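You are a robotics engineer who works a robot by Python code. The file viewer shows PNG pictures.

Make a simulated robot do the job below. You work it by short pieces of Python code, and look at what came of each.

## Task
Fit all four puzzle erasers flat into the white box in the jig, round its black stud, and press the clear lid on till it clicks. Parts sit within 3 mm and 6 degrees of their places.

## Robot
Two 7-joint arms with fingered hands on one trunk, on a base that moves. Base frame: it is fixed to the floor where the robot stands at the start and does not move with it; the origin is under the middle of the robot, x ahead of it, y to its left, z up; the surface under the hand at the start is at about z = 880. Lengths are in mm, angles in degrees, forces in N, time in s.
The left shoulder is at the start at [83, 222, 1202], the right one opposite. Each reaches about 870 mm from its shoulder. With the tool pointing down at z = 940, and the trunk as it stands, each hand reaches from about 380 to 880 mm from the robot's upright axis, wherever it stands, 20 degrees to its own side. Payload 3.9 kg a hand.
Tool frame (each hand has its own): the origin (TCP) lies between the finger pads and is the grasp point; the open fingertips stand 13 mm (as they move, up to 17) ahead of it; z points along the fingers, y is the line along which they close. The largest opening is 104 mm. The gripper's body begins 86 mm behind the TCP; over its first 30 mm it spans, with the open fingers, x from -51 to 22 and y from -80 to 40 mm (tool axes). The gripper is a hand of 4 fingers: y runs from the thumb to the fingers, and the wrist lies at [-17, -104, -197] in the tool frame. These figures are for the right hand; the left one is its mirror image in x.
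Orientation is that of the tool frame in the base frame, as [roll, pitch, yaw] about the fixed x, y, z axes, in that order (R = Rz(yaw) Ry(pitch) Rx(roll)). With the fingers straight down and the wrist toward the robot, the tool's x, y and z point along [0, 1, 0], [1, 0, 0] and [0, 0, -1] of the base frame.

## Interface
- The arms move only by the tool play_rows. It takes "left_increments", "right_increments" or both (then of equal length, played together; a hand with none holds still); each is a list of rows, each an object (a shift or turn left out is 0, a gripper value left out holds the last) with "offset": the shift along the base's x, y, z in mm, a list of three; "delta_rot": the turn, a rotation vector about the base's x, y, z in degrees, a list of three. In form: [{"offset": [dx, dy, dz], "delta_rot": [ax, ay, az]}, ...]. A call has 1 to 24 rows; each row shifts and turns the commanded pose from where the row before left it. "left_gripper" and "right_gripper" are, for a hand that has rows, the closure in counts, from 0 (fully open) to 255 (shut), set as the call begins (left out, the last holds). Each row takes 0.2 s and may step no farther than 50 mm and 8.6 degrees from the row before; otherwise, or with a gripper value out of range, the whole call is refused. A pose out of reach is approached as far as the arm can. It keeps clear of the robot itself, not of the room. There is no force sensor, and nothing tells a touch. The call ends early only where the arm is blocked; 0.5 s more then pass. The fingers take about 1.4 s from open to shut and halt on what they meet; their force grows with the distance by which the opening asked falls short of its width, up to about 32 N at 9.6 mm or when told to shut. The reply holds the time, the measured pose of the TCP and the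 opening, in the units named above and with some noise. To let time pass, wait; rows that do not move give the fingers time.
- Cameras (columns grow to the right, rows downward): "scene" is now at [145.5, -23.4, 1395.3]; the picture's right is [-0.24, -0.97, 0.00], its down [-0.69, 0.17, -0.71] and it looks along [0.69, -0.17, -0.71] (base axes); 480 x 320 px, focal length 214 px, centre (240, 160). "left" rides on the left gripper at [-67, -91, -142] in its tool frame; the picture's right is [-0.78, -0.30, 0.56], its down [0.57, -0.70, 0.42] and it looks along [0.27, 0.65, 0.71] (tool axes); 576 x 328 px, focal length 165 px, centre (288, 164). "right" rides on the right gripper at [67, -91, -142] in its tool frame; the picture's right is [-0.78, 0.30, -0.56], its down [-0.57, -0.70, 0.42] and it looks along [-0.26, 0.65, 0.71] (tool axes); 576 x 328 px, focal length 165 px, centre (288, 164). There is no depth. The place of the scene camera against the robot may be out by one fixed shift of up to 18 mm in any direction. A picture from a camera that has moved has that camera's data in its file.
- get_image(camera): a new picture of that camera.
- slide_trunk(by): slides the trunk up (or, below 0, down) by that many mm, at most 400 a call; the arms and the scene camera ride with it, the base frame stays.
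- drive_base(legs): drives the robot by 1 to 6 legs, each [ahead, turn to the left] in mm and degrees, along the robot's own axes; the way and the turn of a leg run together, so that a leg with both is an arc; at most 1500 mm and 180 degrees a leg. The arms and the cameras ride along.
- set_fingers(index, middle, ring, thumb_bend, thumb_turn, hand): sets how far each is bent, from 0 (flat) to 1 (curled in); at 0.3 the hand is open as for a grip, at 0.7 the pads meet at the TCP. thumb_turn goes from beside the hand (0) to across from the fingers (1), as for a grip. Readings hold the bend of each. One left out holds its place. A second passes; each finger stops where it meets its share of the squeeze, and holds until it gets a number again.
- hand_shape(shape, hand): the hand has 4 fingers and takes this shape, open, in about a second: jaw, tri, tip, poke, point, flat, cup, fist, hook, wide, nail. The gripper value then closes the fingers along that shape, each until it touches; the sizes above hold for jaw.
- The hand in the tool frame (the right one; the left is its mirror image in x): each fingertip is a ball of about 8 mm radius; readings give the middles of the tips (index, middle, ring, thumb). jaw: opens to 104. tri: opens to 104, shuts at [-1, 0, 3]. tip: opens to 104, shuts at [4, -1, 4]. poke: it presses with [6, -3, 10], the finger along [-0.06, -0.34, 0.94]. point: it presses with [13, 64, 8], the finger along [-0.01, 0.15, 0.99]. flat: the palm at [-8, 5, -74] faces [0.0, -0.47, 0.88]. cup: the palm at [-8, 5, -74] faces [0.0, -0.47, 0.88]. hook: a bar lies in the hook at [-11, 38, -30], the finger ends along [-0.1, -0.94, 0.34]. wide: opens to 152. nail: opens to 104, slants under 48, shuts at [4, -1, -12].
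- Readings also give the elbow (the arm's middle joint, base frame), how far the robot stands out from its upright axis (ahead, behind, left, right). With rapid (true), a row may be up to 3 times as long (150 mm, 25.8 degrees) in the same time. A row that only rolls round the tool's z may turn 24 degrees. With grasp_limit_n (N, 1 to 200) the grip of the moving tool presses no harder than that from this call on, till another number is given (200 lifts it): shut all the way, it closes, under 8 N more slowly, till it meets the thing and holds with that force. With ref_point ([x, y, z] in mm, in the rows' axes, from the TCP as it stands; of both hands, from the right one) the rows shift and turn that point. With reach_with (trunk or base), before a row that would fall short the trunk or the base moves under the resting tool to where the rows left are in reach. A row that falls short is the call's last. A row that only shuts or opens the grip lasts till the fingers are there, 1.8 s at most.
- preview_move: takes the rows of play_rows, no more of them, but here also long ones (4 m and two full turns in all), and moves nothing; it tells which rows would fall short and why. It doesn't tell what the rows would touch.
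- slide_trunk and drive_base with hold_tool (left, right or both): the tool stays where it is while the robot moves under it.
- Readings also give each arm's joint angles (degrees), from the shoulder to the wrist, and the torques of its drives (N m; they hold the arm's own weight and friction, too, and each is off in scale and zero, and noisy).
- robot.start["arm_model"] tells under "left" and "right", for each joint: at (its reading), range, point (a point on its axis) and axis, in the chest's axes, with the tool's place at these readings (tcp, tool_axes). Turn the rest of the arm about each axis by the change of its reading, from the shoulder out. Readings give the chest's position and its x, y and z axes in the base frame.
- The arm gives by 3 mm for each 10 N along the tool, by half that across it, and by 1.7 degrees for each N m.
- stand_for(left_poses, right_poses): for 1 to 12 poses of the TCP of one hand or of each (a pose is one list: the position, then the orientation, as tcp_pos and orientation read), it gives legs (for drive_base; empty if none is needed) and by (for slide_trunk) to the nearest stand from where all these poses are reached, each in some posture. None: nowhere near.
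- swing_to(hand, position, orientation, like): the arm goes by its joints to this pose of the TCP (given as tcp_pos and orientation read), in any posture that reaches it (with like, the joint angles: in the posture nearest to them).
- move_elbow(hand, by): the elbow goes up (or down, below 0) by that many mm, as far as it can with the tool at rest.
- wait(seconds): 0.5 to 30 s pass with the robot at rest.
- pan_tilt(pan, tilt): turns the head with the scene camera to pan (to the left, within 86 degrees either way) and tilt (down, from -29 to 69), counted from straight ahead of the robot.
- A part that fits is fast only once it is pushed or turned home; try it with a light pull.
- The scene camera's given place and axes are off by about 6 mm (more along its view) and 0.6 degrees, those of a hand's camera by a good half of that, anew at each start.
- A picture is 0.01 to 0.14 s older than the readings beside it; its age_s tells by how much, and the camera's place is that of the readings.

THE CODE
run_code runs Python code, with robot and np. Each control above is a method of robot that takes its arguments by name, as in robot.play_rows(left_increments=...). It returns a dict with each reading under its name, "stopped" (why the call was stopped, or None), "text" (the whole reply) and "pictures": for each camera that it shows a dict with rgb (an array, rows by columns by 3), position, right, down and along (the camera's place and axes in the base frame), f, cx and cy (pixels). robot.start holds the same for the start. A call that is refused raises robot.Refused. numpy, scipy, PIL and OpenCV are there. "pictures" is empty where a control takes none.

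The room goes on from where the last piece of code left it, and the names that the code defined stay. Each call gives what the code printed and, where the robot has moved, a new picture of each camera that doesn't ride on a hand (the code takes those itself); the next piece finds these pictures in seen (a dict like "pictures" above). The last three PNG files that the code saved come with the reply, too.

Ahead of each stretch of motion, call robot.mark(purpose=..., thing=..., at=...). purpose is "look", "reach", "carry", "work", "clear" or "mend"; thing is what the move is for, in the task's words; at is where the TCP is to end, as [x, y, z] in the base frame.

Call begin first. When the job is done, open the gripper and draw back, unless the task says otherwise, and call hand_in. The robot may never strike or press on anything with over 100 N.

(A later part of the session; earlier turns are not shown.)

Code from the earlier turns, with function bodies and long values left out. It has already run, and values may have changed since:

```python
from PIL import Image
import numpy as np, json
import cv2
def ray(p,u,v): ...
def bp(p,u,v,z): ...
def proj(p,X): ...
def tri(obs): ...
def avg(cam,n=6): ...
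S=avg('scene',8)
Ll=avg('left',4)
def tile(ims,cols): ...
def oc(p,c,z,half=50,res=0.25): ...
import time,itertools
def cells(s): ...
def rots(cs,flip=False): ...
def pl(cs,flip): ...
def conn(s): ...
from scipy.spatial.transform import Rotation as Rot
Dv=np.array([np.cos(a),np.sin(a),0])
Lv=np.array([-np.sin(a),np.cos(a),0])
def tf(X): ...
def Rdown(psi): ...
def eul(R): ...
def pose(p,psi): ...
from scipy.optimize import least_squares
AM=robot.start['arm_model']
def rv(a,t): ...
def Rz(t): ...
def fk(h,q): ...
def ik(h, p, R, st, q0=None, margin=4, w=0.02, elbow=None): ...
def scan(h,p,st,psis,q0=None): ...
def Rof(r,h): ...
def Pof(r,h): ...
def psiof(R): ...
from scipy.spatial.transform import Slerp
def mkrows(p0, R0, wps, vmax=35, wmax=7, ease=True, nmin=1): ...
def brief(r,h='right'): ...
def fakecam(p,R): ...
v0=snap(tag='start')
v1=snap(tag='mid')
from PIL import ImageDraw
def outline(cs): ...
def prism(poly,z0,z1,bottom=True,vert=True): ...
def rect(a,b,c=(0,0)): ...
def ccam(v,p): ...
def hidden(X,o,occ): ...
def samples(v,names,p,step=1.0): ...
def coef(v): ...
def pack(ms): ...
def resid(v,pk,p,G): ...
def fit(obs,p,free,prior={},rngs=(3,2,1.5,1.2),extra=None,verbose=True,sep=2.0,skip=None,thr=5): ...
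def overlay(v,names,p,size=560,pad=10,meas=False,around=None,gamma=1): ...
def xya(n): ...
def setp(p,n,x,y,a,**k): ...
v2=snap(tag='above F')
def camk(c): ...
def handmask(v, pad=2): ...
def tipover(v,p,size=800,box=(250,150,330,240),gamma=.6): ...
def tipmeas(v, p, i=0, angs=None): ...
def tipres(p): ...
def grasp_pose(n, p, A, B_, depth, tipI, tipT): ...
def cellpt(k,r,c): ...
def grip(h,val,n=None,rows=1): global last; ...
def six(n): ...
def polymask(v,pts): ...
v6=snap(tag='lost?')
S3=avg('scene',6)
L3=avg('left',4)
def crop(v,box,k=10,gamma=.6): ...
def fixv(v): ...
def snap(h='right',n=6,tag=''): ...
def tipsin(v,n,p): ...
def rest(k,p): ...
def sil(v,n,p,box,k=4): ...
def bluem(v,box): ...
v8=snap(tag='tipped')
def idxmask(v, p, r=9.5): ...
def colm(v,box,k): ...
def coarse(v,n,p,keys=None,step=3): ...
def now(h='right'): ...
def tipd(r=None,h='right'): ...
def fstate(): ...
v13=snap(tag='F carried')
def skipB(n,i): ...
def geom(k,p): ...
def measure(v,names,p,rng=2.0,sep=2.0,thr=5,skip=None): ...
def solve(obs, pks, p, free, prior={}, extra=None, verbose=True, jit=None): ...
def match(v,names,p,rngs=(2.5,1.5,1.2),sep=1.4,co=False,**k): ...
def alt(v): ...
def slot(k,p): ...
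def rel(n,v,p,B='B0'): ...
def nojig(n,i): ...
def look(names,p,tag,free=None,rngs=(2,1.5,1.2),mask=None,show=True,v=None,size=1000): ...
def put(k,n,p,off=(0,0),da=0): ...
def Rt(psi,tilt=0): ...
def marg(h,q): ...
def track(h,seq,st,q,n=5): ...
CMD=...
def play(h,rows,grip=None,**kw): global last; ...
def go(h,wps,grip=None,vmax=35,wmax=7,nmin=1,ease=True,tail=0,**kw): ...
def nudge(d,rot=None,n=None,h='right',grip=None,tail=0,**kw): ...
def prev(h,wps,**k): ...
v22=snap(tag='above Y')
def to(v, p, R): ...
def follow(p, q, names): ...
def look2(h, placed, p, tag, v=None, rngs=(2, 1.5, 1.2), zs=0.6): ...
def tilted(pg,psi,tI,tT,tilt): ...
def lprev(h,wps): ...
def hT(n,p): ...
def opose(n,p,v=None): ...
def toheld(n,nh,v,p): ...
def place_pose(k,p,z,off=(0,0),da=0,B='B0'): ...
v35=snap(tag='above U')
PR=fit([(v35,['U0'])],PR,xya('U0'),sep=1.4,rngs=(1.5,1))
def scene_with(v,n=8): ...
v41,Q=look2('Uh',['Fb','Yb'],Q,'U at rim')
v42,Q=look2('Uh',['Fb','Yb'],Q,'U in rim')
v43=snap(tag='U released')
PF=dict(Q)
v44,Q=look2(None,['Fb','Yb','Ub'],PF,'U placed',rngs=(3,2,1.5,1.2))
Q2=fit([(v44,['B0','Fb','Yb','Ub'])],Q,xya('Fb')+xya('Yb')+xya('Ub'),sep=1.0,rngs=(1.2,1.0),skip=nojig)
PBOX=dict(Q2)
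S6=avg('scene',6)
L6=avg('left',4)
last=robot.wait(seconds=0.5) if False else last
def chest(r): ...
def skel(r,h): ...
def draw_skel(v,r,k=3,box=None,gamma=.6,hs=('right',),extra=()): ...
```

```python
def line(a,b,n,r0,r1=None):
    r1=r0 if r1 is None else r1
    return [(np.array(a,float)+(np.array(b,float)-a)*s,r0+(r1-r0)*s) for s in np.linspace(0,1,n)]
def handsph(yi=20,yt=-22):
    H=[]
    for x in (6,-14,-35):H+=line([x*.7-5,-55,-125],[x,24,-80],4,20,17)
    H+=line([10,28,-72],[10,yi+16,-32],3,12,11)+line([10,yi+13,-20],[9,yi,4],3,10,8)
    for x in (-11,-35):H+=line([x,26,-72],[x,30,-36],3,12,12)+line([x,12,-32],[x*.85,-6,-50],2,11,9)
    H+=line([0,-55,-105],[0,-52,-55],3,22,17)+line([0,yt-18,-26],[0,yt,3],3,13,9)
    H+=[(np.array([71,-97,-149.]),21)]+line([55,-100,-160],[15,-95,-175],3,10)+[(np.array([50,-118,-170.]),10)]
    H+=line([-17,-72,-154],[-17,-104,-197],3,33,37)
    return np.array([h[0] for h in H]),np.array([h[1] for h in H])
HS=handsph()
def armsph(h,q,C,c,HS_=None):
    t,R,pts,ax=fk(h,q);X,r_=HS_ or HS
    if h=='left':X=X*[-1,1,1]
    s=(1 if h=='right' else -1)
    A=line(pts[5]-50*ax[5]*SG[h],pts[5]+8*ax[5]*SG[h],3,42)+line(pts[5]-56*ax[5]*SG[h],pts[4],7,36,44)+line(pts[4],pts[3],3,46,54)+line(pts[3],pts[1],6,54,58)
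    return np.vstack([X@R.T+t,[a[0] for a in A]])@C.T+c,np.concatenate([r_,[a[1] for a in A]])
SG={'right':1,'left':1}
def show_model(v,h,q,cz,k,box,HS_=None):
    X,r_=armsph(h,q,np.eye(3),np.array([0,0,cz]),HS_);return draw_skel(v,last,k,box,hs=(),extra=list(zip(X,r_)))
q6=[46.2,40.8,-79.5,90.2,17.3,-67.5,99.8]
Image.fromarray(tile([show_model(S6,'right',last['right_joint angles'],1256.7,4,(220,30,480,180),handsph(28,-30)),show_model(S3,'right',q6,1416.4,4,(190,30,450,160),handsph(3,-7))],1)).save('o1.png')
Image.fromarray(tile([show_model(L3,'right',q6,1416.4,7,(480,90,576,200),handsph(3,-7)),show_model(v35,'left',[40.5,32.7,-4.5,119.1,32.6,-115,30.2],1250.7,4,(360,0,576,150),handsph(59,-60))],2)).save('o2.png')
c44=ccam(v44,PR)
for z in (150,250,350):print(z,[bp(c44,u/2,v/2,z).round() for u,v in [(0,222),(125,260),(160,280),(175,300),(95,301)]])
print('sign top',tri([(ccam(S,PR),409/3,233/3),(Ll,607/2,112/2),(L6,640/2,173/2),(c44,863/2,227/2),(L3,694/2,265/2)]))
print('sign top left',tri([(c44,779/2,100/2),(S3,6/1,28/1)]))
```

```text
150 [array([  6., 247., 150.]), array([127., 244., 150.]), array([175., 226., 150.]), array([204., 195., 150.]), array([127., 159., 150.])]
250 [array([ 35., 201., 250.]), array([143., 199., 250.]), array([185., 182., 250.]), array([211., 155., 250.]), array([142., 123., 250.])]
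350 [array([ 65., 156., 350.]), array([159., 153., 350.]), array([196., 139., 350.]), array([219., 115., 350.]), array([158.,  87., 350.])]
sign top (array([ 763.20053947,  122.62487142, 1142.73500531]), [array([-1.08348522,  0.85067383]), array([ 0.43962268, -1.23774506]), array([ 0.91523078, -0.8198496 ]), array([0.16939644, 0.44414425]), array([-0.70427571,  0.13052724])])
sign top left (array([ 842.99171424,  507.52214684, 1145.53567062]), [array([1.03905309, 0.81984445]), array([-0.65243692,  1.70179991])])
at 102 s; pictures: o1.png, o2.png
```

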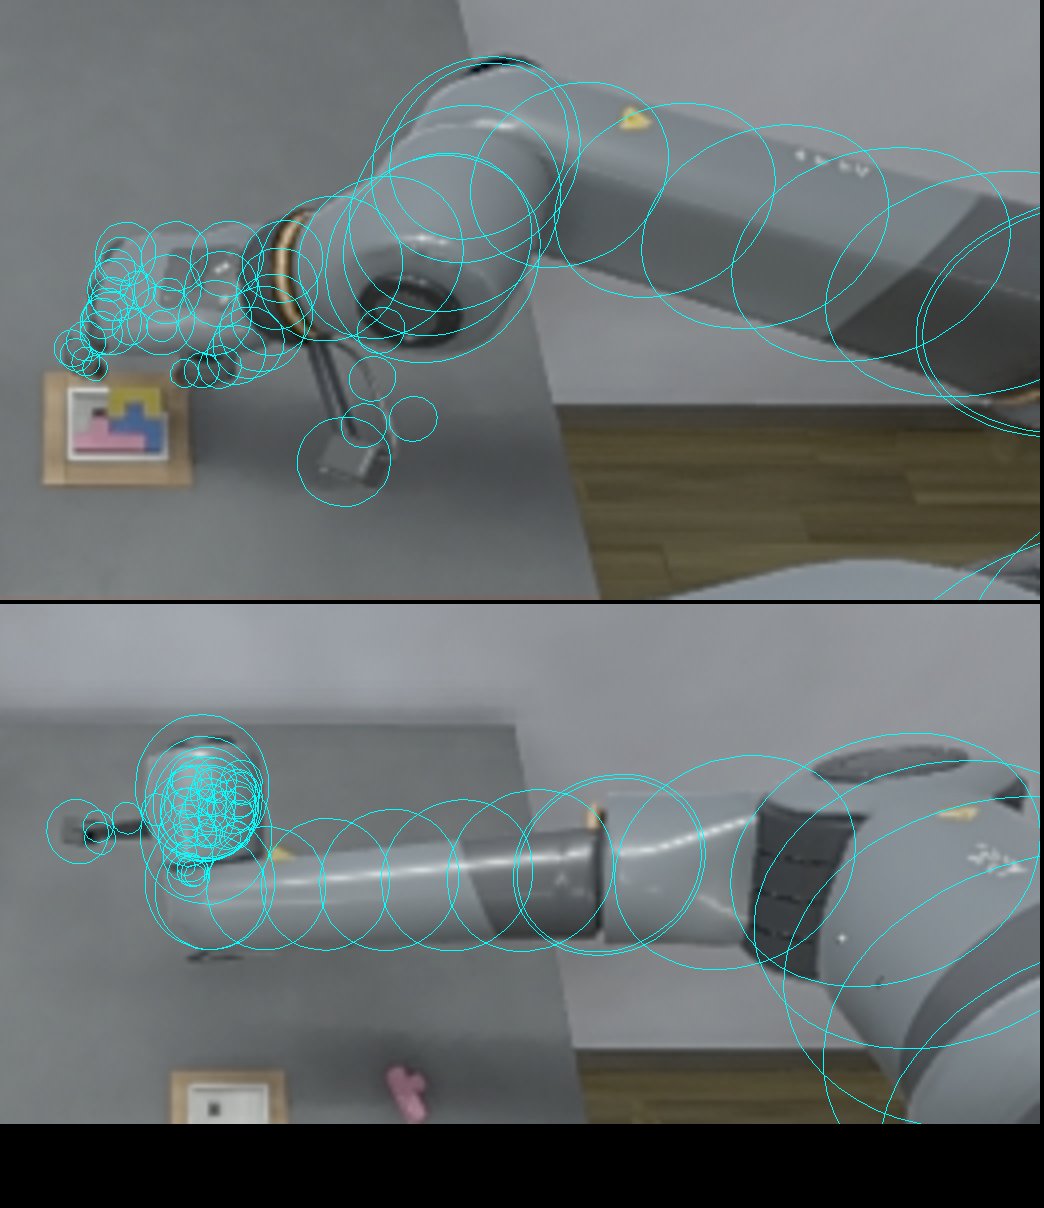

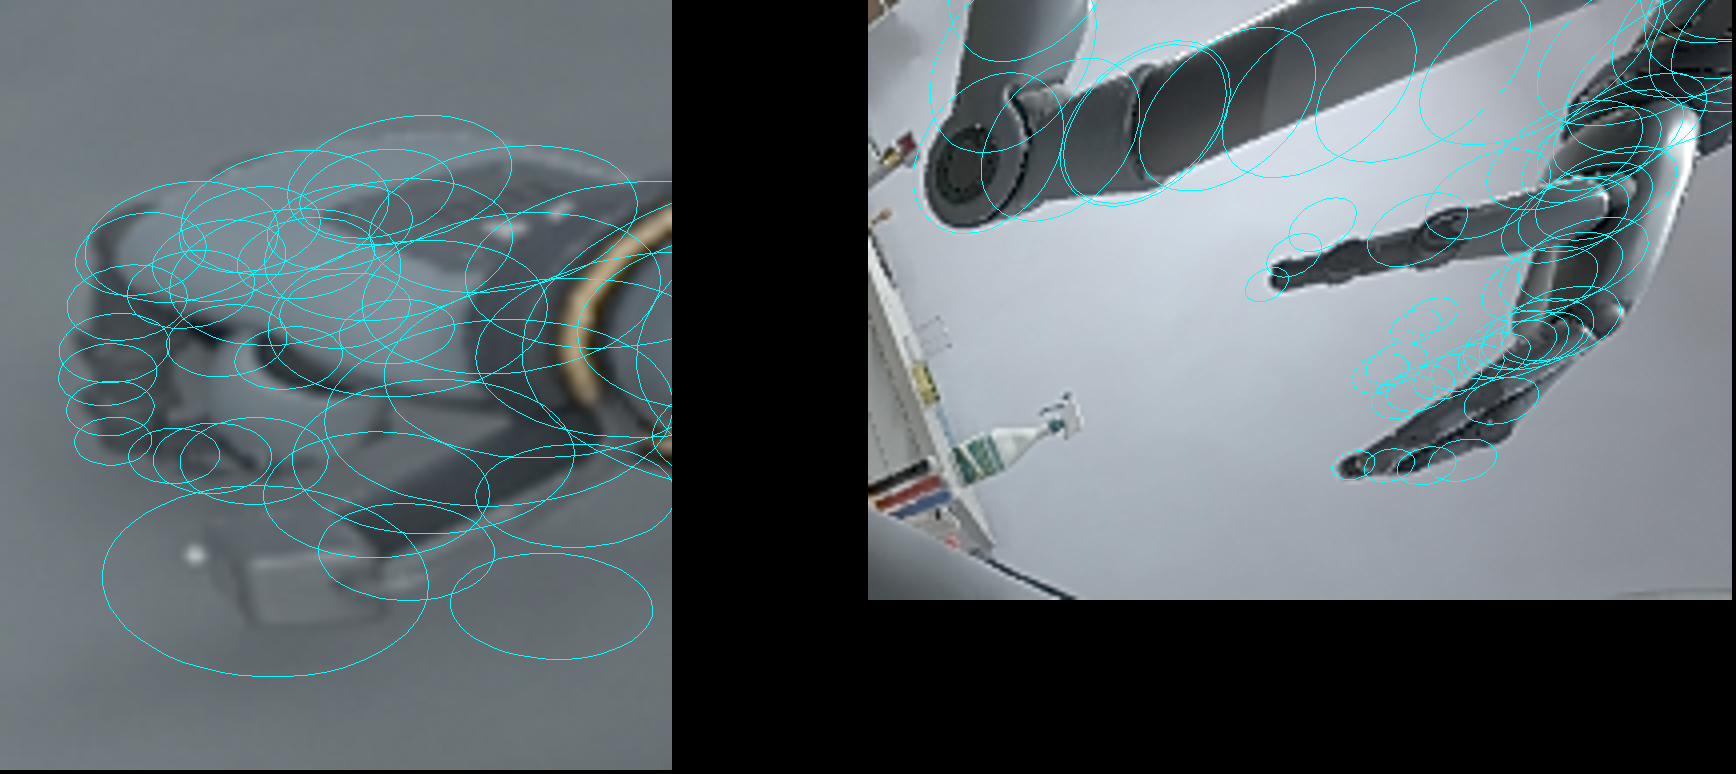

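```python
def orthoT(v,dr,lr,z,res):
    c=ccam(v,PR);ds=np.arange(dr[1],dr[0],-res);ls=np.arange(lr[1],lr[0],-res);DD,LL=np.meshgrid(ds,ls,indexing='ij')
    X=DD.reshape(-1,1)*Dv+LL.reshape(-1,1)*Lv+[0,0,z];uv=proj(c,X)
    a=cv2.remap(v['rgb'],(uv[:,0]-.5).reshape(DD.shape).astype('float32'),(uv[:,1]-.5).reshape(DD.shape).astype('float32'),cv2.INTER_CUBIC)
    im=Image.fromarray((255*(a/255.)**.5).astype('uint8'));d=ImageDraw.Draw(im)
    for x in range(int(np.ceil(dr[0]/20)*20),int(dr[1]),20):
        y=(dr[1]-x)/res;d.line([(0,y),(12,y)],fill=(255,0,0));d.text((14,y-5),str(x),fill=(255,255,0));d.line([(im.width/2-4,y),(im.width/2+4,y)],fill=(255,0,0))
    return np.array(im)
Image.fromarray(tile([orthoT(v,(780,1040),(-1900,-900),0,1.3) for v in (v0,v6,v22,v13,S,S3)],2)).save('o1.png')
Image.fromarray(tile([orthoT(v,(800,920),(-50,330),879.7,.5) for v in (v2,v8,v1,v6)],2)).save('o2.png')
setp(PR,'g0',915,310,-61);PG=coarse(v1,'g0',PR);PG=fit([(v1,['g0'])],PG,xya('g0'),sep=1.2,rngs=(2,1.5,1.2));print(tf([PG['g0.x'],PG['g0.y'],0]),PG['g0.a']+13.8)
Image.fromarray(tile([overlay(v,['g0'],PG,500,pad=8,gamma=.6,meas=True) for v in (v1,)]+[crop(v1,(130,0,200,50),10)],2)).save('c.png')
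```

```text
coarse [921.7  310.04 -61.22] 3.7
g0.x=921.25(0.44) g0.y=308.65(0.37) g0.a=-64.38(1.20)
rms [(29, 0.13)]
[821.  519.5   0. ] -50.58368993055369
at 102 s; pictures: o1.png, o2.png, c.png
```

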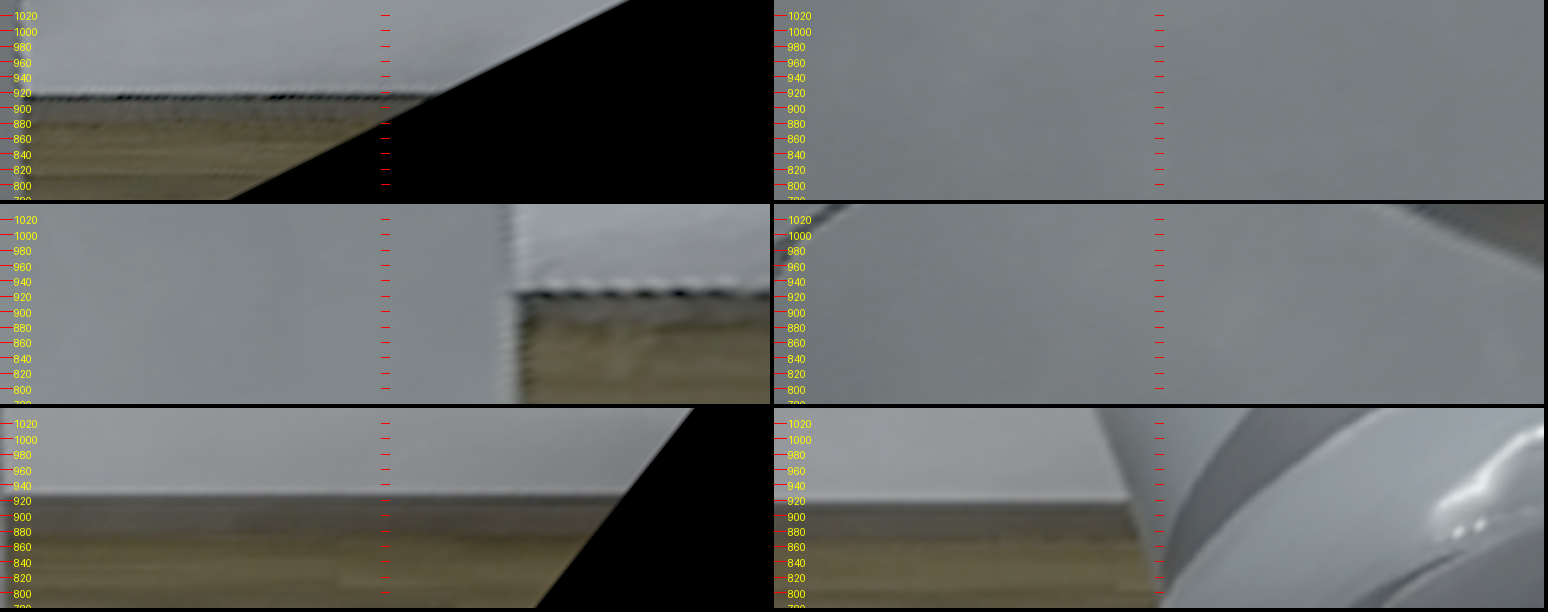

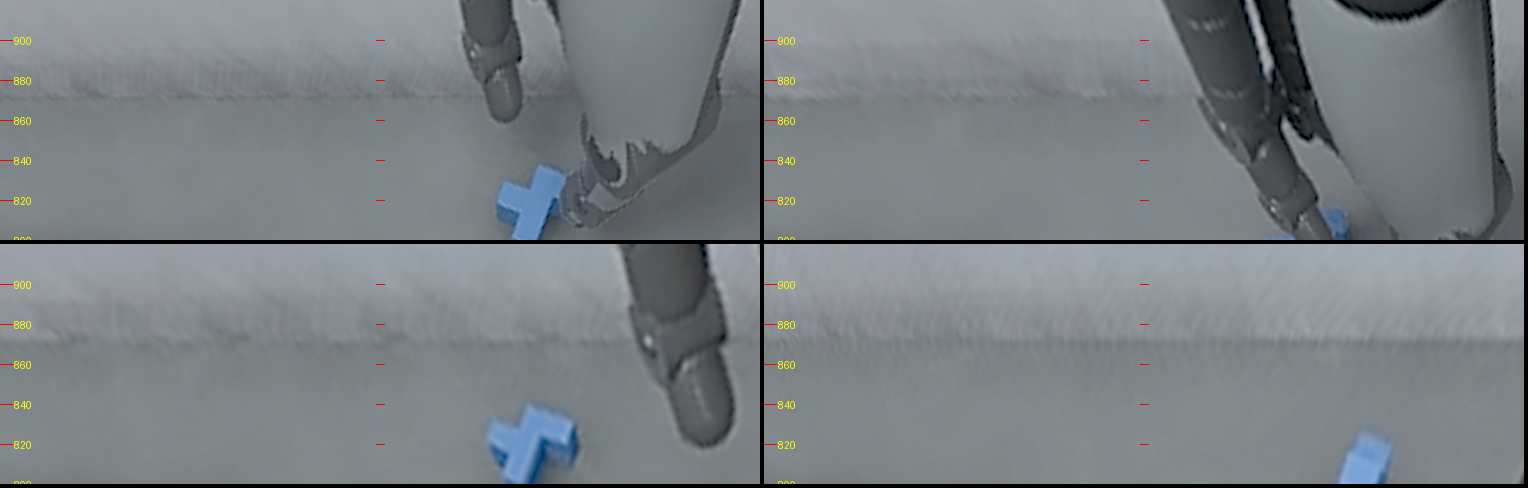

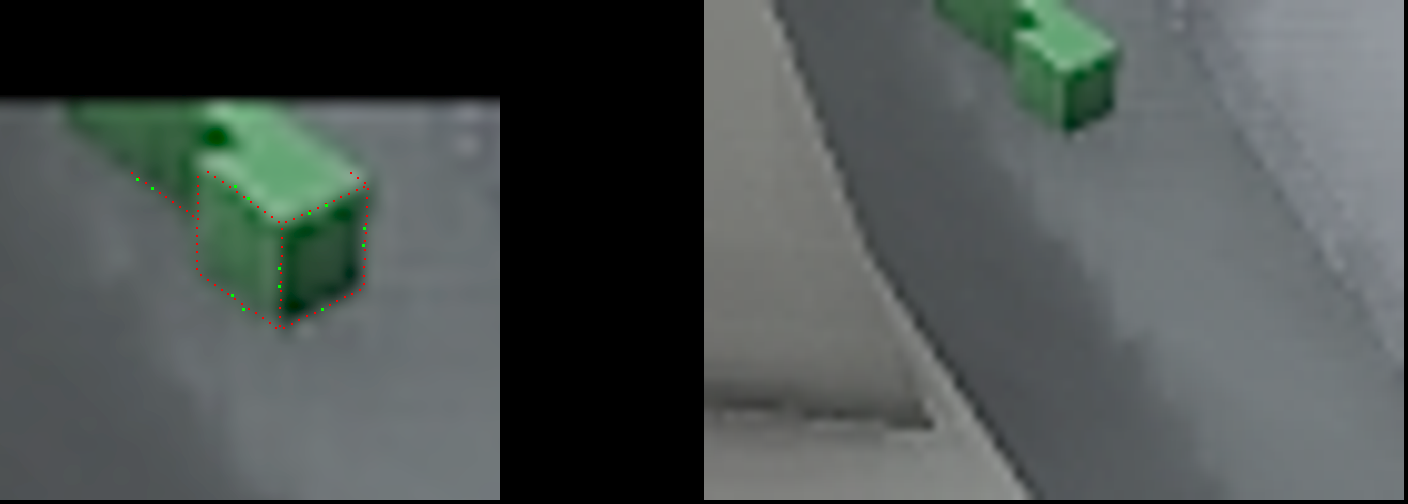

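```python
TM=np.stack([Dv,Lv,[0,0,1]])   # base -> table frame
def sd_box(X,lo,hi):
    q=np.maximum(np.array(lo)-X,X-np.array(hi));return np.linalg.norm(np.maximum(q,0),axis=1)+np.minimum(q.max(1),0)
e_s=np.array([153,0,266.]);Ls=np.linalg.norm(e_s);e_s/=Ls;n_s=np.array([e_s[2],0,-e_s[0]])
def env(X):
    Y=X-[561,0,880];Ys=np.stack([Y@e_s,Y[:,1],Y@n_s],1)
    sign=sd_box(Ys,[0,295,-2],[Ls,714,6])
    def sup(l):
        a=-(Y@n_s);b=(X[:,0]-(742-26*(X[:,2]-880)/264));w=np.maximum(a,b);w=np.maximum(w,X[:,2]-1144);dl=abs(X[:,1]-l)-4
        return np.hypot(np.maximum(w,0),np.maximum(dl,0))+np.minimum(np.maximum(w,dl),0)
    return dict(sign=sign,sup=np.minimum(sup(385),sup(625)),wall=888-X[:,0],table=sd_box(X,[277,-330,850],[871,1100,880]),plate=sd_box(X,[561,295,870],[755,714,885]),
                rack=sd_box(X,[385,360,870],[505,900,1012]),box=sd_box(X,[355,-65,870],[455,50,900]),lid=sd_box(X,[315,215,870],[410,310,895]))
def clear(q,st,HS_,h='right',detail=False):
    # st=(d,l,heading in the table frame,chest z)
    X,r_=armsph(h,q,Rz(st[2]),np.array([st[0],st[1],st[3]]),HS_);E={k:v-r_ for k,v in env(X).items()}
    near=np.zeros(len(r_),bool);near[[15,16,17,31,32,33]]=True
    E['table']=np.where(near,99,E['table']+np.where(np.arange(len(r_))<34,8,0))
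    if detail:return {k:(round(float(v.min())),int(v.argmin())) for k,v in E.items() if v.min()<60}
    return np.min(list(E.values()),0)
def toolT(q,st,h='right'):
    t,R,pts,ax=fk(h,q);B=Rz(st[2]);c=np.array([st[0],st[1],st[3]]);return B@t+c,B@R,pts@B.T+c
print(len(HS[1]),HS[0][[15,16,17,31,32,33]])
rgR=np.array(AM['right']['range'])
def optim(mid,ang,tI,tT,HS_,dmax,x0,target=25,hmax=75):
    u=np.array([np.cos(np.radians(ang)),np.sin(np.radians(ang)),0]);tI=np.array(tI);tT=np.array(tT);m=(tI+tT)/2;dl=(tI-tT)/np.linalg.norm(tI-tT)
    lo=np.r_[rgR[:,0]+10,-100,-300,0,980];hi=np.r_[rgR[:,1]-10,dmax,450,hmax,1480];lo[3]=22
    def f(x):
        t,R,pts=toolT(x[:7],x[7:]);c=clear(x[:7],x[7:],HS_)
        return np.r_[2*(t+R@m-mid),150*(R@dl-u),0.25*np.maximum(target-c,0)**1.5/3,0.01*(x[7]-dmax+60)]
    s=least_squares(f,np.clip(x0,lo+.1,hi-.1),bounds=(lo,hi),x_scale=np.r_[np.ones(7),5,5,1,5],max_nfev=60);return s.x,s.cost
def report(x,HS_):
    t,R,pts=toolT(x[:7],x[7:]);print('q',x[:7].round().astype(int),'st',x[7:].round().astype(int),'tilt %.0f'%np.degrees(np.arccos(-R[2,2])),'wrist',pts[6].round(),'elbow',pts[3].round(),clear(x[:7],x[7:],HS_,detail=True))
gA=np.array([821,519.5,890.]);rng_=np.random.default_rng(0);t0=time.time();RES={}
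for name,ang,tI,tT in [('A',129.4,[9,23.5,3.6],[0,-23.5,2.7]),('B',39.4,[8,10,4],[-.5,-14,2])]:
    HS_=handsph(tI[1]+6,tT[1]-6)
    for dmax in (60,110):
        rs=[]
        for k in range(8):
            x0=np.r_[np.array([70,50,-60,45,60,-60,-30])+rng_.normal(0,1,7)*[20,20,30,10,70,50,70],dmax-5,rng_.uniform(50,300),rng_.uniform(30,70),rng_.uniform(1050,1350)]
            rs.append(optim(gA,ang,tI,tT,HS_,dmax,x0))
        rs.sort(key=lambda a:a[1]);RES[name,dmax]=rs;print(name,dmax)
        for x,c in rs[:3]:print('  %.1f'%c,end=' ');report(x,HS_)
print(time.time()-t0)
```

```text
42 [[ 10.   33.  -20. ]
 [  9.5  26.5  -8. ]
 [  9.   20.    4. ]
 [  0.  -40.  -26. ]
 [  0.  -31.  -11.5]
 [  0.  -22.    3. ]]
A 60
  61.5 q [ 35  78  -5  69 101 -68 -70] st [ 60 126  69 980] tilt 30 wrist [ 822.  411. 1024.] elbow [586. 126. 960.] {'sign': (13, 48), 'sup': (7, 46), 'wall': (15, 44), 'table': (26, 54), 'plate': (33, 15), 'box': (47, 57)}
  102.6 q [   8   65  -33   25  154  -61 -141] st [  60  448   70 1431] tilt 23 wrist [ 822.  434. 1041.] elbow [ 551.  404. 1300.] {'sign': (6, 48), 'sup': (6, 48), 'wall': (9, 42), 'table': (40, 14), 'plate': (32, 15)}
  102.6 q [   9   65  -34   24  154  -61 -141] st [  60  449   70 1432] tilt 23 wrist [ 822.  434. 1041.] elbow [ 551.  404. 1300.] {'sign': (6, 48), 'sup': (6, 48), 'wall': (9, 42), 'table': (40, 14), 'plate': (32, 15)}
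A 110
  4.1 q [ 42  67 -66  55   0  26  26] st [  50  127   60 1205] tilt 47 wrist [ 787.  390. 1000.] elbow [ 563.   93. 1131.] {'sign': (35, 48), 'sup': (15, 34), 'wall': (39, 33), 'table': (29, 34), 'plate': (24, 34)}
  11.5 q [  24   61  -49   41  153  -40 -130] st [ 110  254   68 1439] tilt 26 wrist [ 823.  422. 1033.] elbow [ 603.  252. 1307.] {'sign': (13, 48), 'sup': (13, 48), 'wall': (17, 42), 'table': (41, 14), 'plate': (33, 15)}
  25.0 q [ 43  83 -28  77 106 -57 -60] st [ 110   85   69 1008] tilt 26 wrist [ 825.  419. 1031.] elbow [ 637.   85. 1015.] {'sign': (18, 48), 'sup': (11, 46), 'wall': (11, 44), 'table': (41, 14), 'plate': (33, 15), 'box': (60, 60)}
B 60
  716.4 q [ 50  58 -20  59  75 -55  56] st [  45   58   61 1015] tilt 52 wrist [816. 374. 988.] elbow [556.  89. 958.] {'sign': (18, 48), 'sup': (1, 42), 'wall': (-3, 11), 'table': (-2, 25), 'plate': (33, 32), 'box': (29, 57)}
  716.4 q [ 57  53 -24  54  74 -55  55] st [  51   44   58 1005] tilt 52 wrist [816. 374. 987.] elbow [556.  89. 958.] {'sign': (18, 48), 'sup': (1, 42), 'wall': (-3, 11), 'table': (-2, 25), 'plate': (33, 32), 'box': (25, 57)}
  964.7 q [ 21  71 -62  22 154 -30 -24] st [ -49  442   71 1372] tilt 14 wrist [ 781.  446. 1040.] elbow [ 459.  438. 1270.] {'sign': (-24, 46), 'sup': (2, 44), 'wall': (4, 11), 'table': (31, 26), 'plate': (36, 32)}
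B 110
  253.4 q [  57   86 -111   70 -137   -5  -57] st [ 110  254   69 1345] tilt 30 wrist [ 794.  412. 1022.] elbow [ 638.  254. 1352.] {'sign': (21, 47), 'sup': (3, 44), 'wall': (1, 11), 'table': (18, 26), 'plate': (33, 32)}
  259.9 q [  60   85 -106   78    4   -3  162] st [ 110  124   67 1243] tilt 34 wrist [ 796.  403. 1015.] elbow [ 637.  122. 1256.] {'sign': (13, 48), 'sup': (10, 44), 'wall': (1, 11), 'table': (14, 26), 'plate': (33, 32)}
  259.9 q [  60   85 -107   78    5   -3  162] st [ 110  123   68 1242] tilt 34 wrist [ 796.  403. 1015.] elbow [ 637.  122. 1256.] {'sign': (13, 48), 'sup': (10, 44), 'wall': (1, 11), 'table': (14, 26), 'plate': (33, 32)}
28.710808753967285
at 102 s; pictures: none, as the robot has not moved
```

```python
GI,GT=np.array([9,23.5,3.6]),np.array([0,-23.5,2.7]);HG=handsph(31,-31)
def gpose(mid,ang,tilt):
    sk=np.degrees(np.arctan2(GI[0]-GT[0],GI[1]-GT[1]));R=Rdown(ang-sk);return tilted(np.array(mid)-R@(GI+GT)/2,ang-sk,GI,GT,tilt)
def swivel(p,R,st,q0,zs):
    out=[]
    for z in zs:
        q,e_=ik('right',p,R,st,q0,elbow=z,w=0.002)
        if e_<3:
            c=clear(q,st,HG,detail=True);out.append((round(toolT(q,st)[2][3][2]),q.round().astype(int).tolist(),{k:v for k,v in c.items() if k in('sign','sup','wall','table')}))
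    return out
q0=[42,67,-66,55,0,26,26]
for tilt in (40,47):
  for H_,s_,cz in [(60,110,1205),(60,110,1130),(66,140,1205),(55,100,1205),(66,140,1256)]:
    st=(s_*np.cos(np.radians(H_)),s_*np.sin(np.radians(H_)),H_,cz);p,R=gpose(gA,129.4,tilt);print(tilt,np.round(st))
    for o in swivel(p,R,st,q0,[cz-180,cz-100,cz-20]):print('    ',o)
```

```text
40 [  55.   95.   60. 1205.]
     (1045, [44, 24, 49, 38, -140, 64, 54], {'sign': (-7, 49), 'sup': (10, 34), 'wall': (39, 33), 'table': (36, 14)})
     (1105, [44, 55, -48, 37, -42, 37, 55], {'sign': (37, 48), 'sup': (10, 34), 'wall': (39, 33), 'table': (36, 14)})
     (1185, [66, 65, -107, 53, 29, 27, 24], {'sign': (11, 48), 'sup': (10, 34), 'wall': (39, 33), 'table': (36, 14)})
40 [  55.   95.   60. 1130.]
     (979, [45, 26, 46, 47, -141, 71, 64], {'sign': (3, 50), 'sup': (10, 34), 'wall': (39, 33), 'table': (36, 14)})
     (1030, [41, 54, -20, 43, -76, 48, 71], {'sign': (53, 49), 'sup': (10, 34), 'wall': (33, 42), 'table': (36, 14)})
     (1110, [59, 71, -79, 52, -16, 31, 55], {'sign': (44, 48), 'sup': (10, 34), 'wall': (39, 33), 'table': (36, 14)})
40 [  57.  128.   66. 1205.]
     (1025, [24, 40, 24, 49, -105, 59, 64], {'sign': (22, 49), 'sup': (10, 34), 'wall': (39, 33), 'table': (36, 14)})
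     (1105, [25, 67, -33, 52, -43, 36, 57], {'sign': (42, 48), 'sup': (10, 34), 'wall': (39, 33), 'table': (36, 14)})
     (1185, [47, 81, -84, 65, 16, 25, 26], {'sign': (18, 48), 'sup': (10, 34), 'wall': (39, 33), 'table': (36, 14)})
40 [  57.   82.   55. 1205.]
     (1075, [54, 20, 59, 28, -152, 60, 49], {'sign': (-8, 49), 'sup': (10, 34), 'wall': (40, 33), 'table': (36, 14)})
     (1105, [54, 42, -48, 22, -46, 41, 52], {'sign': (27, 48), 'sup': (10, 34), 'wall': (39, 33), 'table': (36, 14)})
     (1185, [75, 51, -125, 44, 44, 31, 22], {'sign': (1, 48), 'sup': (10, 34), 'wall': (39, 33), 'table': (36, 14)})
40 [  57.  128.   66. 1256.]
     (1076, [24, 40, 17, 40, -95, 53, 55], {'sign': (16, 49), 'sup': (10, 34), 'wall': (39, 33), 'table': (36, 14)})
     (1156, [30, 66, -52, 49, -16, 31, 39], {'sign': (24, 48), 'sup': (10, 34), 'wall': (39, 33), 'table': (36, 14)})
     (1236, [58, 75, -106, 63, 48, 27, 4], {'sign': (-11, 48), 'sup': (9, 42), 'wall': (39, 33), 'table': (36, 14)})
47 [  55.   95.   60. 1205.]
     (1026, [36, 27, 32, 41, -118, 55, 52], {'sign': (15, 49), 'sup': (12, 34), 'wall': (39, 33), 'table': (32, 34)})
     (1105, [40, 59, -53, 47, -24, 27, 40], {'sign': (42, 48), 'sup': (12, 34), 'wall': (39, 33), 'table': (32, 34)})
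     (1185, [63, 68, -101, 62, 45, 21, 0], {'sign': (10, 48), 'sup': (10, 42), 'wall': (39, 33), 'table': (32, 34)})
47 [  55.   95.   60. 1130.]
     (957, [41, 24, 43, 52, -134, 66, 60], {'sign': (13, 50), 'sup': (12, 34), 'wall': (39, 33), 'table': (18, 52)})
     (1030, [37, 59, -28, 50, -61, 37, 64], {'sign': (60, 44), 'sup': (12, 34), 'wall': (39, 33), 'table': (32, 34)})
     (1110, [55, 74, -79, 61, -2, 22, 38], {'sign': (47, 48), 'sup': (12, 34), 'wall': (39, 33), 'table': (32, 34)})
47 [  57.  128.   66. 1205.]
     (1025, [18, 45, 11, 53, -86, 47, 58], {'sign': (41, 48), 'sup': (12, 34), 'wall': (39, 33), 'table': (32, 34)})
     (1105, [20, 69, -35, 59, -27, 27, 41], {'sign': (44, 48), 'sup': (12, 34), 'wall': (39, 33), 'table': (32, 34)})
     (1185, [43, 83, -79, 73, 37, 19, 0], {'sign': (13, 47), 'sup': (10, 42), 'wall': (39, 33), 'table': (32, 34)})
47 [  57.   82.   55. 1205.]
     (1049, [47, 19, 46, 33, -134, 56, 45], {'sign': (5, 49), 'sup': (12, 34), 'wall': (39, 33), 'table': (32, 34)})
     (1105, [51, 50, -62, 37, -22, 29, 39], {'sign': (37, 48), 'sup': (12, 34), 'wall': (39, 33), 'table': (32, 34)})
     (1185, [72, 56, -114, 54, 53, 24, 0], {'sign': (5, 48), 'sup': (10, 42), 'wall': (39, 33), 'table': (32, 34)})
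47 [  57.  128.   66. 1256.]
     (1076, [18, 45, 1, 45, -71, 41, 46], {'sign': (30, 48), 'sup': (12, 34), 'wall': (39, 33), 'table': (32, 34)})
     (1156, [26, 68, -53, 57, 2, 23, 19], {'sign': (24, 48), 'sup': (12, 34), 'wall': (39, 33), 'table': (32, 34)})
     (1236, [55, 77, -102, 69, 65, 25, -20], {'sign': (-12, 48), 'sup': (1, 42), 'wall': (39, 33), 'table': (32, 34)})
at 102 s; pictures: none, as the robot has not moved
```

```python
qn=np.array(last['right_joint angles']);seq=[((440,-110,985),Rt(90,8)),((510,-90,1000),Rdown(124))]
track('right',seq,(0,0,0,1256),qn)
c=fakecam(seq[-1][0],seq[-1][1]);print(proj(c,[[0,0,880],[100,-150,880],[0,0,1100],[0,0,300]]).round())
robot.mark(purpose='reach',thing='green puzzle eraser',at=[921,309,893])
go('right',seq,grip=128)
v45=snap(tag='trunk look');Image.fromarray(crop(v45,(0,0,576,328),2,.6)).save('c.png')
```

```text
[ 440 -110  985] q [ 27  64 -34 112 -88  64 125] err 0.0 elbow [ 198. -465. 1150.]
    [ 510  -90 1000] q [ 52  44 -45  76 -78  93  91] err 0.0 elbow [ 310. -370. 1153.]
[[ 185.    7.]
 [ 109.   15.]
 [ 202. -157.]
 [ 171.  136.]]
t 105.0 stopped None tcp [509.4, -89.0, 1001.5] ori [179.7, -0.1, -145.8] psi 124.20 open 50.9 tips [9.6, 32.8, 3.5] [0.5, -35.0, 3.2] bend [0.51, 0.93, 0.95, 0.51, 1.0]
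   q [52.9, 44.5, -46.8, 75.5, -76.3, 92.4, 90.8] tq [15.03, 6.02, 7.93, 2.95, 1.32, -0.03, 0.06] elbow [311.3, -371.3, 1158.8] chest [0.2, -0.4, 1256.8] base [-0.5, 2.6, 0.2]
   cmd [ 510.  -90. 1000.] [-180.   -0. -146.]
view 45 trunk look [ 507.9 -202.3 1142.9] [ 509.4  -89.  1001.5]
   settled tcp [ 511.91  -89.23 1000.61] [ 1.7989e+02 -1.1000e-01 -1.4586e+02]
at 105 s; pictures: scene, c.png
```

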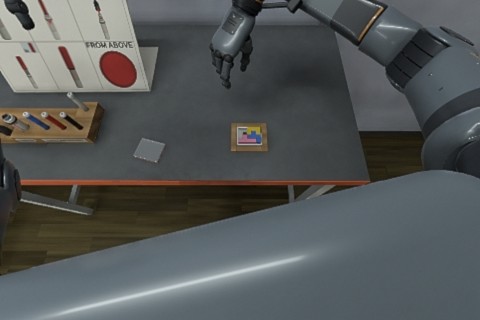

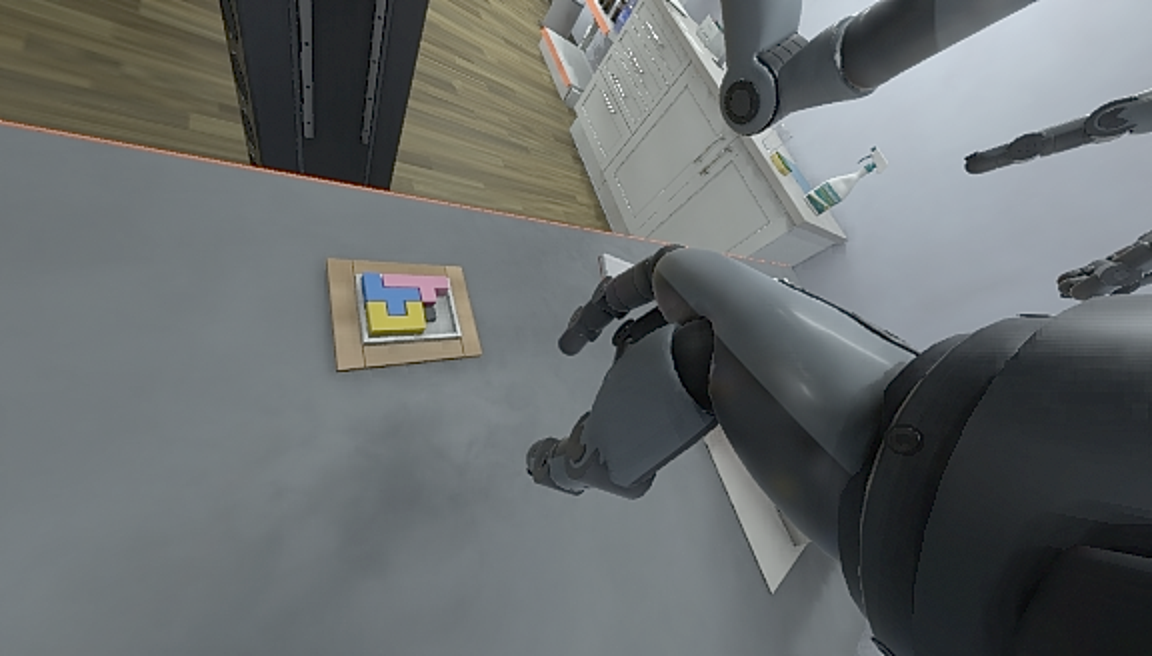

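```python
c=ccam(v45,PR)
for u,v in [(428,2),(390,187),(236,2),(262,166),(220,2),(250,163)]:
    d=ray(c,u/2,v/2);print((u,v),[(c['position']+d*(x-c['position'][0])/d[0]).round().tolist() for x in (40,0,-60)])
print('front edge',[tf(bp(c,u/2,v/2,880)) for u,v in [(2,126),(400,193),(670,247)]])
print('plate corner',tf(bp(c,773/2,592/2,882)),'support foot',tf(bp(c,795/2,545/2,883)))
# pieces in the box, from three sides
PX=dict(PBOX);PX['B0.z']=0;PX=follow(PBOX,PX,['Fb','Yb','Ub']);idxmask(v45,PR,8)
v45,Q=look2(None,['Fb','Yb','Ub'],PX,'',v=v45,rngs=(3,2,1.5,1.2))
Q2=fit([(v45,['B0','Fb','Yb','Ub'])],Q,xya('Fb')+xya('Yb')+xya('Ub'),sep=1.0,rngs=(1.2,1.0),skip=nojig)
for n in ('Fb','Yb','Ub'):rel(n,v45,Q2)
```

```text
(428, 2) [[40.0, 48.0, 937.0], [0.0, 69.0, 920.0], [-60.0, 100.0, 894.0]]
(390, 187) [[40.0, 48.0, 645.0], [0.0, 69.0, 602.0], [-60.0, 100.0, 539.0]]
(236, 2) [[40.0, -122.0, 875.0], [0.0, -115.0, 853.0], [-60.0, -106.0, 818.0]]
(262, 166) [[40.0, -122.0, 677.0], [0.0, -115.0, 637.0], [-60.0, -105.0, 577.0]]
(220, 2) [[40.0, -133.0, 871.0], [0.0, -128.0, 848.0], [-60.0, -119.0, 813.0]]
(250, 163) [[40.0, -134.0, 681.0], [0.0, -128.0, 641.0], [-60.0, -120.0, 582.0]]
front edge [array([ 281.7, -199.3,  880. ]), array([275.4,   4. , 880. ]), array([282.4, 433. , 880. ])]
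plate corner [753. 306. 882.] support foot [740.8 387.1 883. ]
B0.z=0.19(0.40) B0.x=391.12(0.17) B0.y=-102.43(0.15) B0.a=-13.38(0.20)
rms [(120, 0.14)]
Fb.x=380.42(0.31) Fb.y=-114.99(0.15) Fb.a=-14.05(0.88) Yb.x=376.69(0.17) Yb.y=-90.60(0.20) Yb.a=-12.88(0.79) Ub.x=400.22(0.13) Ub.y=-116.69(0.12) Ub.a=-13.91(0.69)
rms [(253, 0.16)]
Fb off slot (far,left,up) [-1.23  0.35  2.  ] rot [ 0.    0.   -0.67]
Yb off slot (far,left,up) [-0.49  0.65  2.  ] rot [0.  0.  0.5]
Ub off slot (far,left,up) [-1.62  0.77  2.  ] rot [ 0.    0.   -0.53]
at 105 s; pictures: o1.png
```

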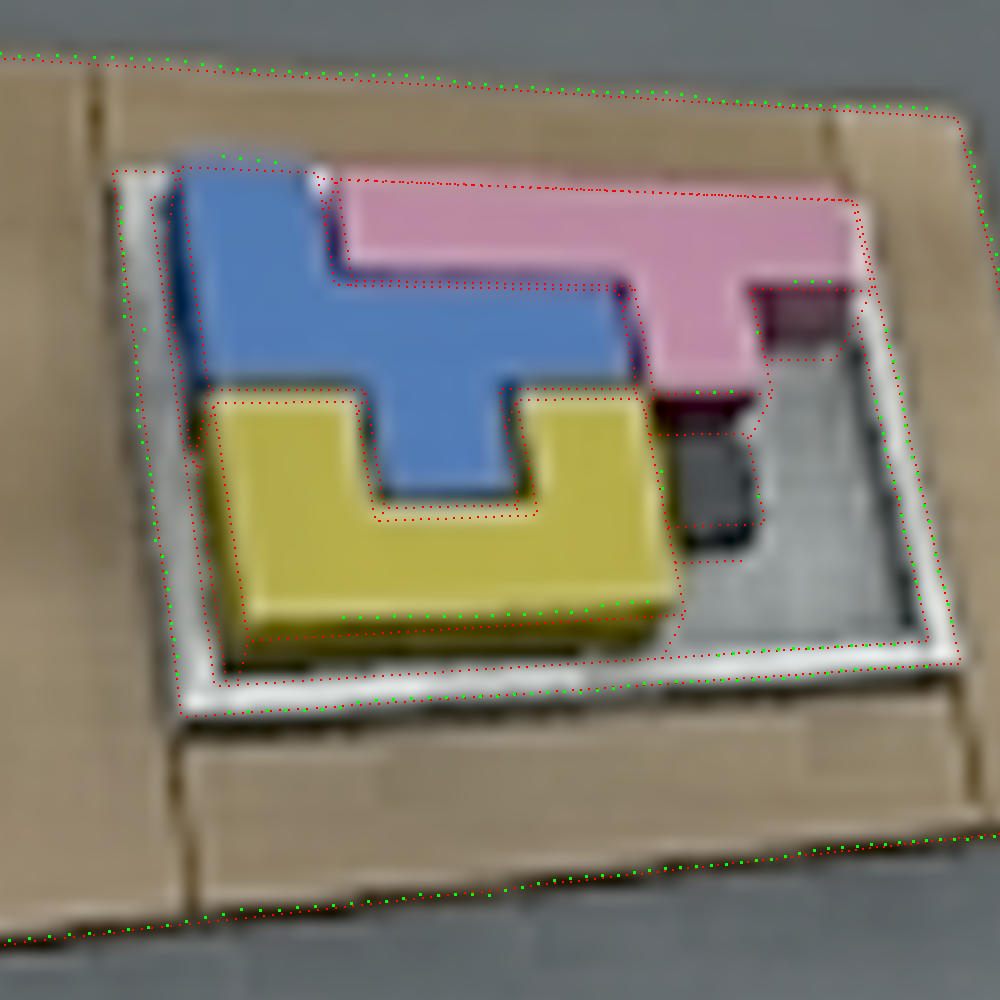

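```python
def toB(p,R): return TM.T@np.array(p),TM.T@R
def simpath(q,steps,n=4,HS_=None,w=0.01):
    # steps: (p,R,st) in the table frame
    for (p0,R0,s0),(p1,R1,s1) in zip(steps[:-1],steps[1:]):
        sl=Slerp([0,1],Rot.from_matrix([R0,R1]));worst={}
        for s in np.linspace(0,1,n+1)[1:]:
            st=np.array(s0)+(np.array(s1)-s0)*s;q,e_=ik('right',p0+(p1-p0)*s,sl(s).as_matrix(),st,q,margin=3,w=w)
            for k,v in clear(q,st,HS_ or HG,detail=True).items():
                if k not in worst or v[0]<worst[k][0]:worst[k]=v
        print(np.round(p1),np.round(s1),'q',q.round().astype(int),'err %.1f'%e_,'elbow',toolT(q,st)[2][3].round(),worst)
    return q
qn=np.array(last['right_joint angles']);sA=(0,2,14,1257);sB=(0,2,63,1257);sC=(61,122,63,1257);sD=(61,122,63,1150)
G=lambda m,t=45,a=129.4:gpose(m,a,t)
cur=(TM@CMD['right'][0],TM@CMD['right'][1])
for hold in [G((640,20,985),25,135),G((660,60,985),35,132)]:
    simpath(qn,[(*cur,sA),(*hold,sA),(*hold,sB),(*hold,sC),(*hold,sD),(*G((790,150,960)),sD),(*G((815,330,940)),sD),(*G((820,490,920)),sD),(*G((821,519.5,890)),sD)]);print()
```

```text
[642.  21. 990.] [   0    2   14 1257] q [ 45  46 -36  66 -75  74  71] err 0.0 elbow [ 373. -304. 1138.] {}
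[642.  21. 990.] [   0    2   63 1257] q [-46  53  43  91 -65  74  66] err 0.0 elbow [ 358. -283. 1155.] {}
[642.  21. 990.] [  61  122   63 1257] q [-61  38  53  97 -62  83  54] err 0.0 elbow [ 325. -201. 1168.] {}
[642.  21. 990.] [  61  122   63 1150] q [-63  42  67 100 -58  91  65] err 0.0 elbow [ 336. -207. 1084.] {}
[791. 150. 965.] [  61  122   63 1150] q [-37  52  51  84 -62  70  57] err 0.0 elbow [ 436. -141. 1027.] {}
[816. 330. 945.] [  61  122   63 1150] q [-13  61  25  78 -70  55  68] err 0.0 elbow [ 513.  -55. 1022.] {'wall': (45, 33), 'sup': (34, 14)}
[821. 490. 925.] [  61  122   63 1150] q [ 18  57   2  62 -81  48  73] err 0.0 elbow [ 551.   68. 1016.] {'sup': (11, 3), 'wall': (40, 33), 'plate': (48, 16), 'sign': (41, 44)}
[822. 519. 895.] [  61  122   63 1150] q [ 24  53  -1  55 -82  46  69] err 0.0 elbow [ 546.   99. 1007.] {'sign': (48, 44), 'sup': (11, 34), 'wall': (39, 33), 'table': (34, 14), 'plate': (26, 15)}

[662.  61. 990.] [   0    2   14 1257] q [ 43  41 -34  66 -76  64  67] err 0.0 elbow [ 368. -291. 1119.] {}
[662.  61. 990.] [   0    2   63 1257] q [-43  50  40  94 -65  64  62] err 0.0 elbow [ 355. -274. 1135.] {}
[662.  61. 990.] [  61  122   63 1257] q [-58  35  51 100 -61  73  51] err 0.0 elbow [ 318. -194. 1148.] {}
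[662.  61. 990.] [  61  122   63 1150] q [-63  40  64 104 -54  78  61] err 0.0 elbow [ 330. -206. 1079.] {}
[791. 150. 965.] [  61  122   63 1150] q [-42  55  49  85 -56  66  55] err 0.0 elbow [ 436. -151. 1047.] {}
[816. 330. 945.] [  61  122   63 1150] q [-16  66  22  79 -63  50  66] err 0.0 elbow [ 517.  -65. 1043.] {'wall': (45, 33), 'sup': (34, 14)}
[821. 490. 925.] [  61  122   63 1150] q [ 18  62  -4  63 -74  45  72] err 0.0 elbow [ 557.   60. 1030.] {'sup': (11, 3), 'wall': (40, 33), 'plate': (48, 16), 'sign': (41, 44)}
[822. 519. 895.] [  61  122   63 1150] q [ 24  56  -8  56 -76  43  68] err 0.0 elbow [ 553.   92. 1018.] {'sign': (48, 44), 'sup': (11, 34), 'wall': (39, 33), 'table': (34, 14), 'plate': (26, 15)}
at 105 s; pictures: none, as the robot has not moved
```

```python
hold=G((705,95,985),40,131)
simpath(qn,[(*cur,sA),(*hold,sA),(*hold,sB),(*hold,sC),(*hold,sD),(*G((800,200,955)),sD)])
lprev('right',[toB(*hold)])
go('right',[toB(*hold)],vmax=32)
v46=snap(tag='corridor mouth');Image.fromarray(crop(v46,(0,0,576,328),2,.7)).save('c.png')
Image.fromarray(overlay(v46,['g0'],PG,600,pad=15,gamma=.6)).save('o1.png')
```

```text
[707.  95. 990.] [   0    2   14 1257] q [ 49  33 -34  53 -75  61  58] err 0.0 elbow [ 385. -245. 1123.] {}
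[707.  95. 990.] [   0    2   63 1257] q [-34  54  35  86 -63  59  58] err 0.0 elbow [ 386. -248. 1127.] {}
[707.  95. 990.] [  61  122   63 1257] q [-52  40  47  95 -59  68  49] err 0.0 elbow [ 354. -181. 1135.] {}
[707.  95. 990.] [  61  122   63 1150] q [-57  46  60 100 -54  72  60] err 0.0 elbow [ 367. -194. 1069.] {}
[801. 200. 960.] [  61  122   63 1150] q [-37  59  42  84 -57  60  58] err 0.0 elbow [ 461. -134. 1049.] {'wall': (60, 33)}
every row is in reach

t 107.4 stopped None tcp [711.2, -76.5, 992.2] ori [170.9, 39.0, -166.6] psi 109.16 open 50.9 tips [9.6, 32.8, 3.5] [0.5, -35.0, 3.2] bend [0.51, 0.93, 0.95, 0.51, 1.0]
   q [49.8, 33.3, -34.9, 51.8, -73.7, 61.1, 58.3] tq [16.6, 6.65, 6.63, 5.09, 1.29, -0.26, 0.07] elbow [316.5, -328.1, 1125.9] chest [0.4, -0.2, 1256.8] base [-0.5, 2.6, 0.2]
   cmd [708.91 -76.04 990.25] [ 171.03   39.15 -166.83]
view 46 corridor mouth [ 608.2 -215.4 1047.9] [711.2 -76.5 992.2]
   settled tcp [710.35 -75.78 992.05] [ 170.88   38.99 -166.74]
at 107 s; pictures: scene, c.png, o1.png
```

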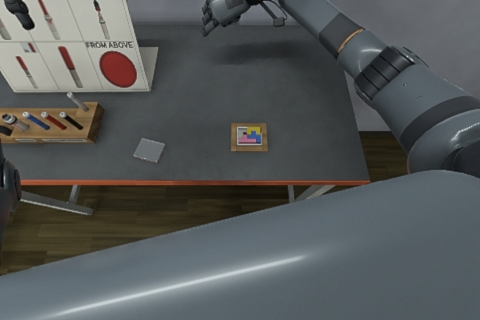

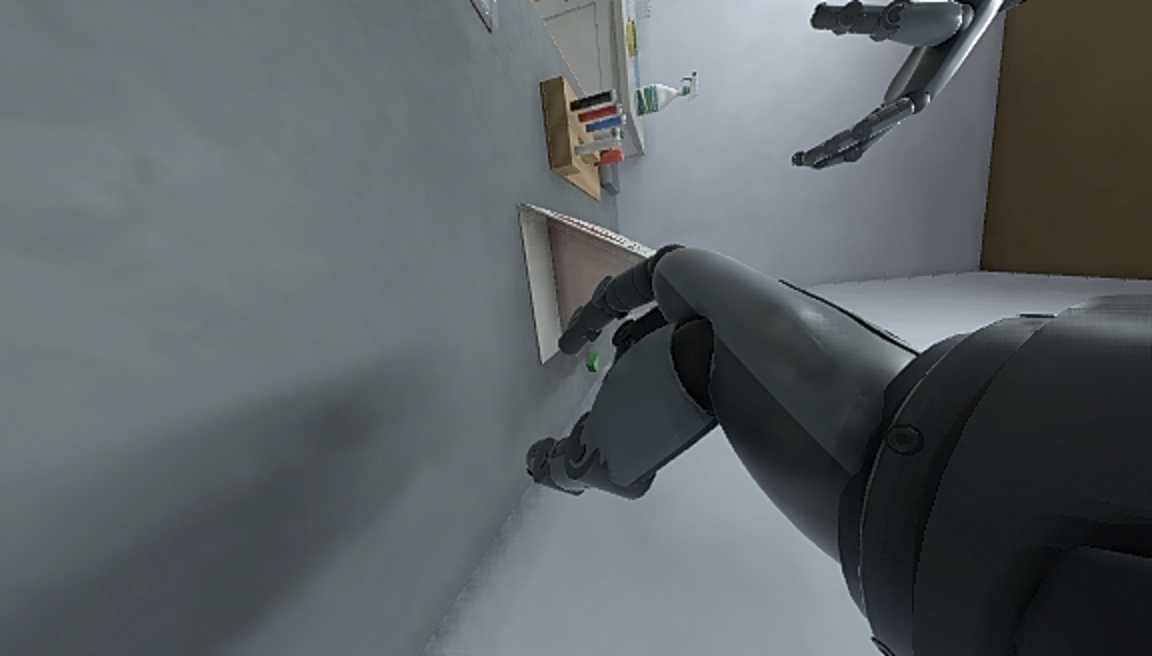

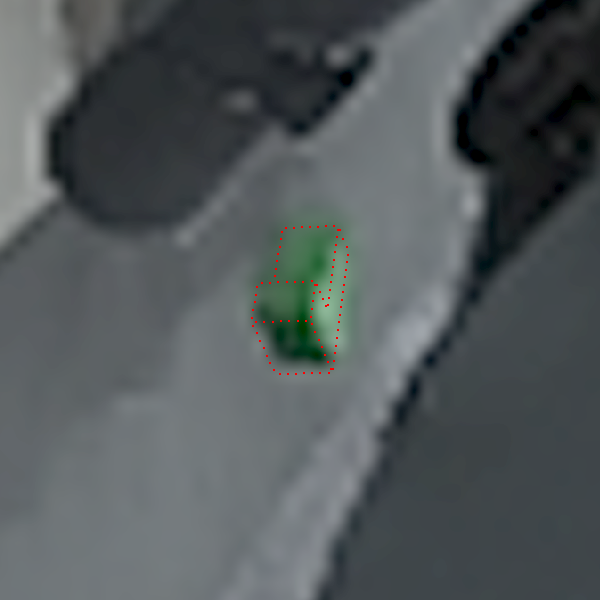

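```python
last=robot.drive_base(legs=[[0,49],[135,0]],hold_tool='right');brief(last);print(last['text'].split('left_tcp')[0]);print(now()[0],CMD['right'][0],last['chest axes'],last['left_tcp_pos'])
```

```text
t 118.1 stopped None tcp [709.9, -76.3, 991.6] ori [170.4, 39.1, -167.1] psi 108.99 open 50.9 tips [9.6, 32.8, 3.5] [0.5, -35.0, 3.2] bend [0.51, 0.93, 0.95, 0.51, 1.0]
   q [-57.8, 43.3, 45.2, 94.5, -51.2, 64.0, 44.6] tq [-4.81, 8.37, 8.9, 3.46, 1.31, 0.05, -0.02] elbow [302.8, -264.6, 1168.4] chest [86.1, 104.8, 1256.8] base [88.2, 104.5, 50.4]
t: 118.1

[710.91136222 -77.6712293  989.99379716] [708.90760997 -76.03899993 990.25396734] [[0.6385, 0.7696, 0.0003], [-0.7696, 0.6385, 0.0001], [-0.0001, -0.0003, 1.0]] [266.1, 696.5, 1193.5]
at 118 s; pictures: scene
```

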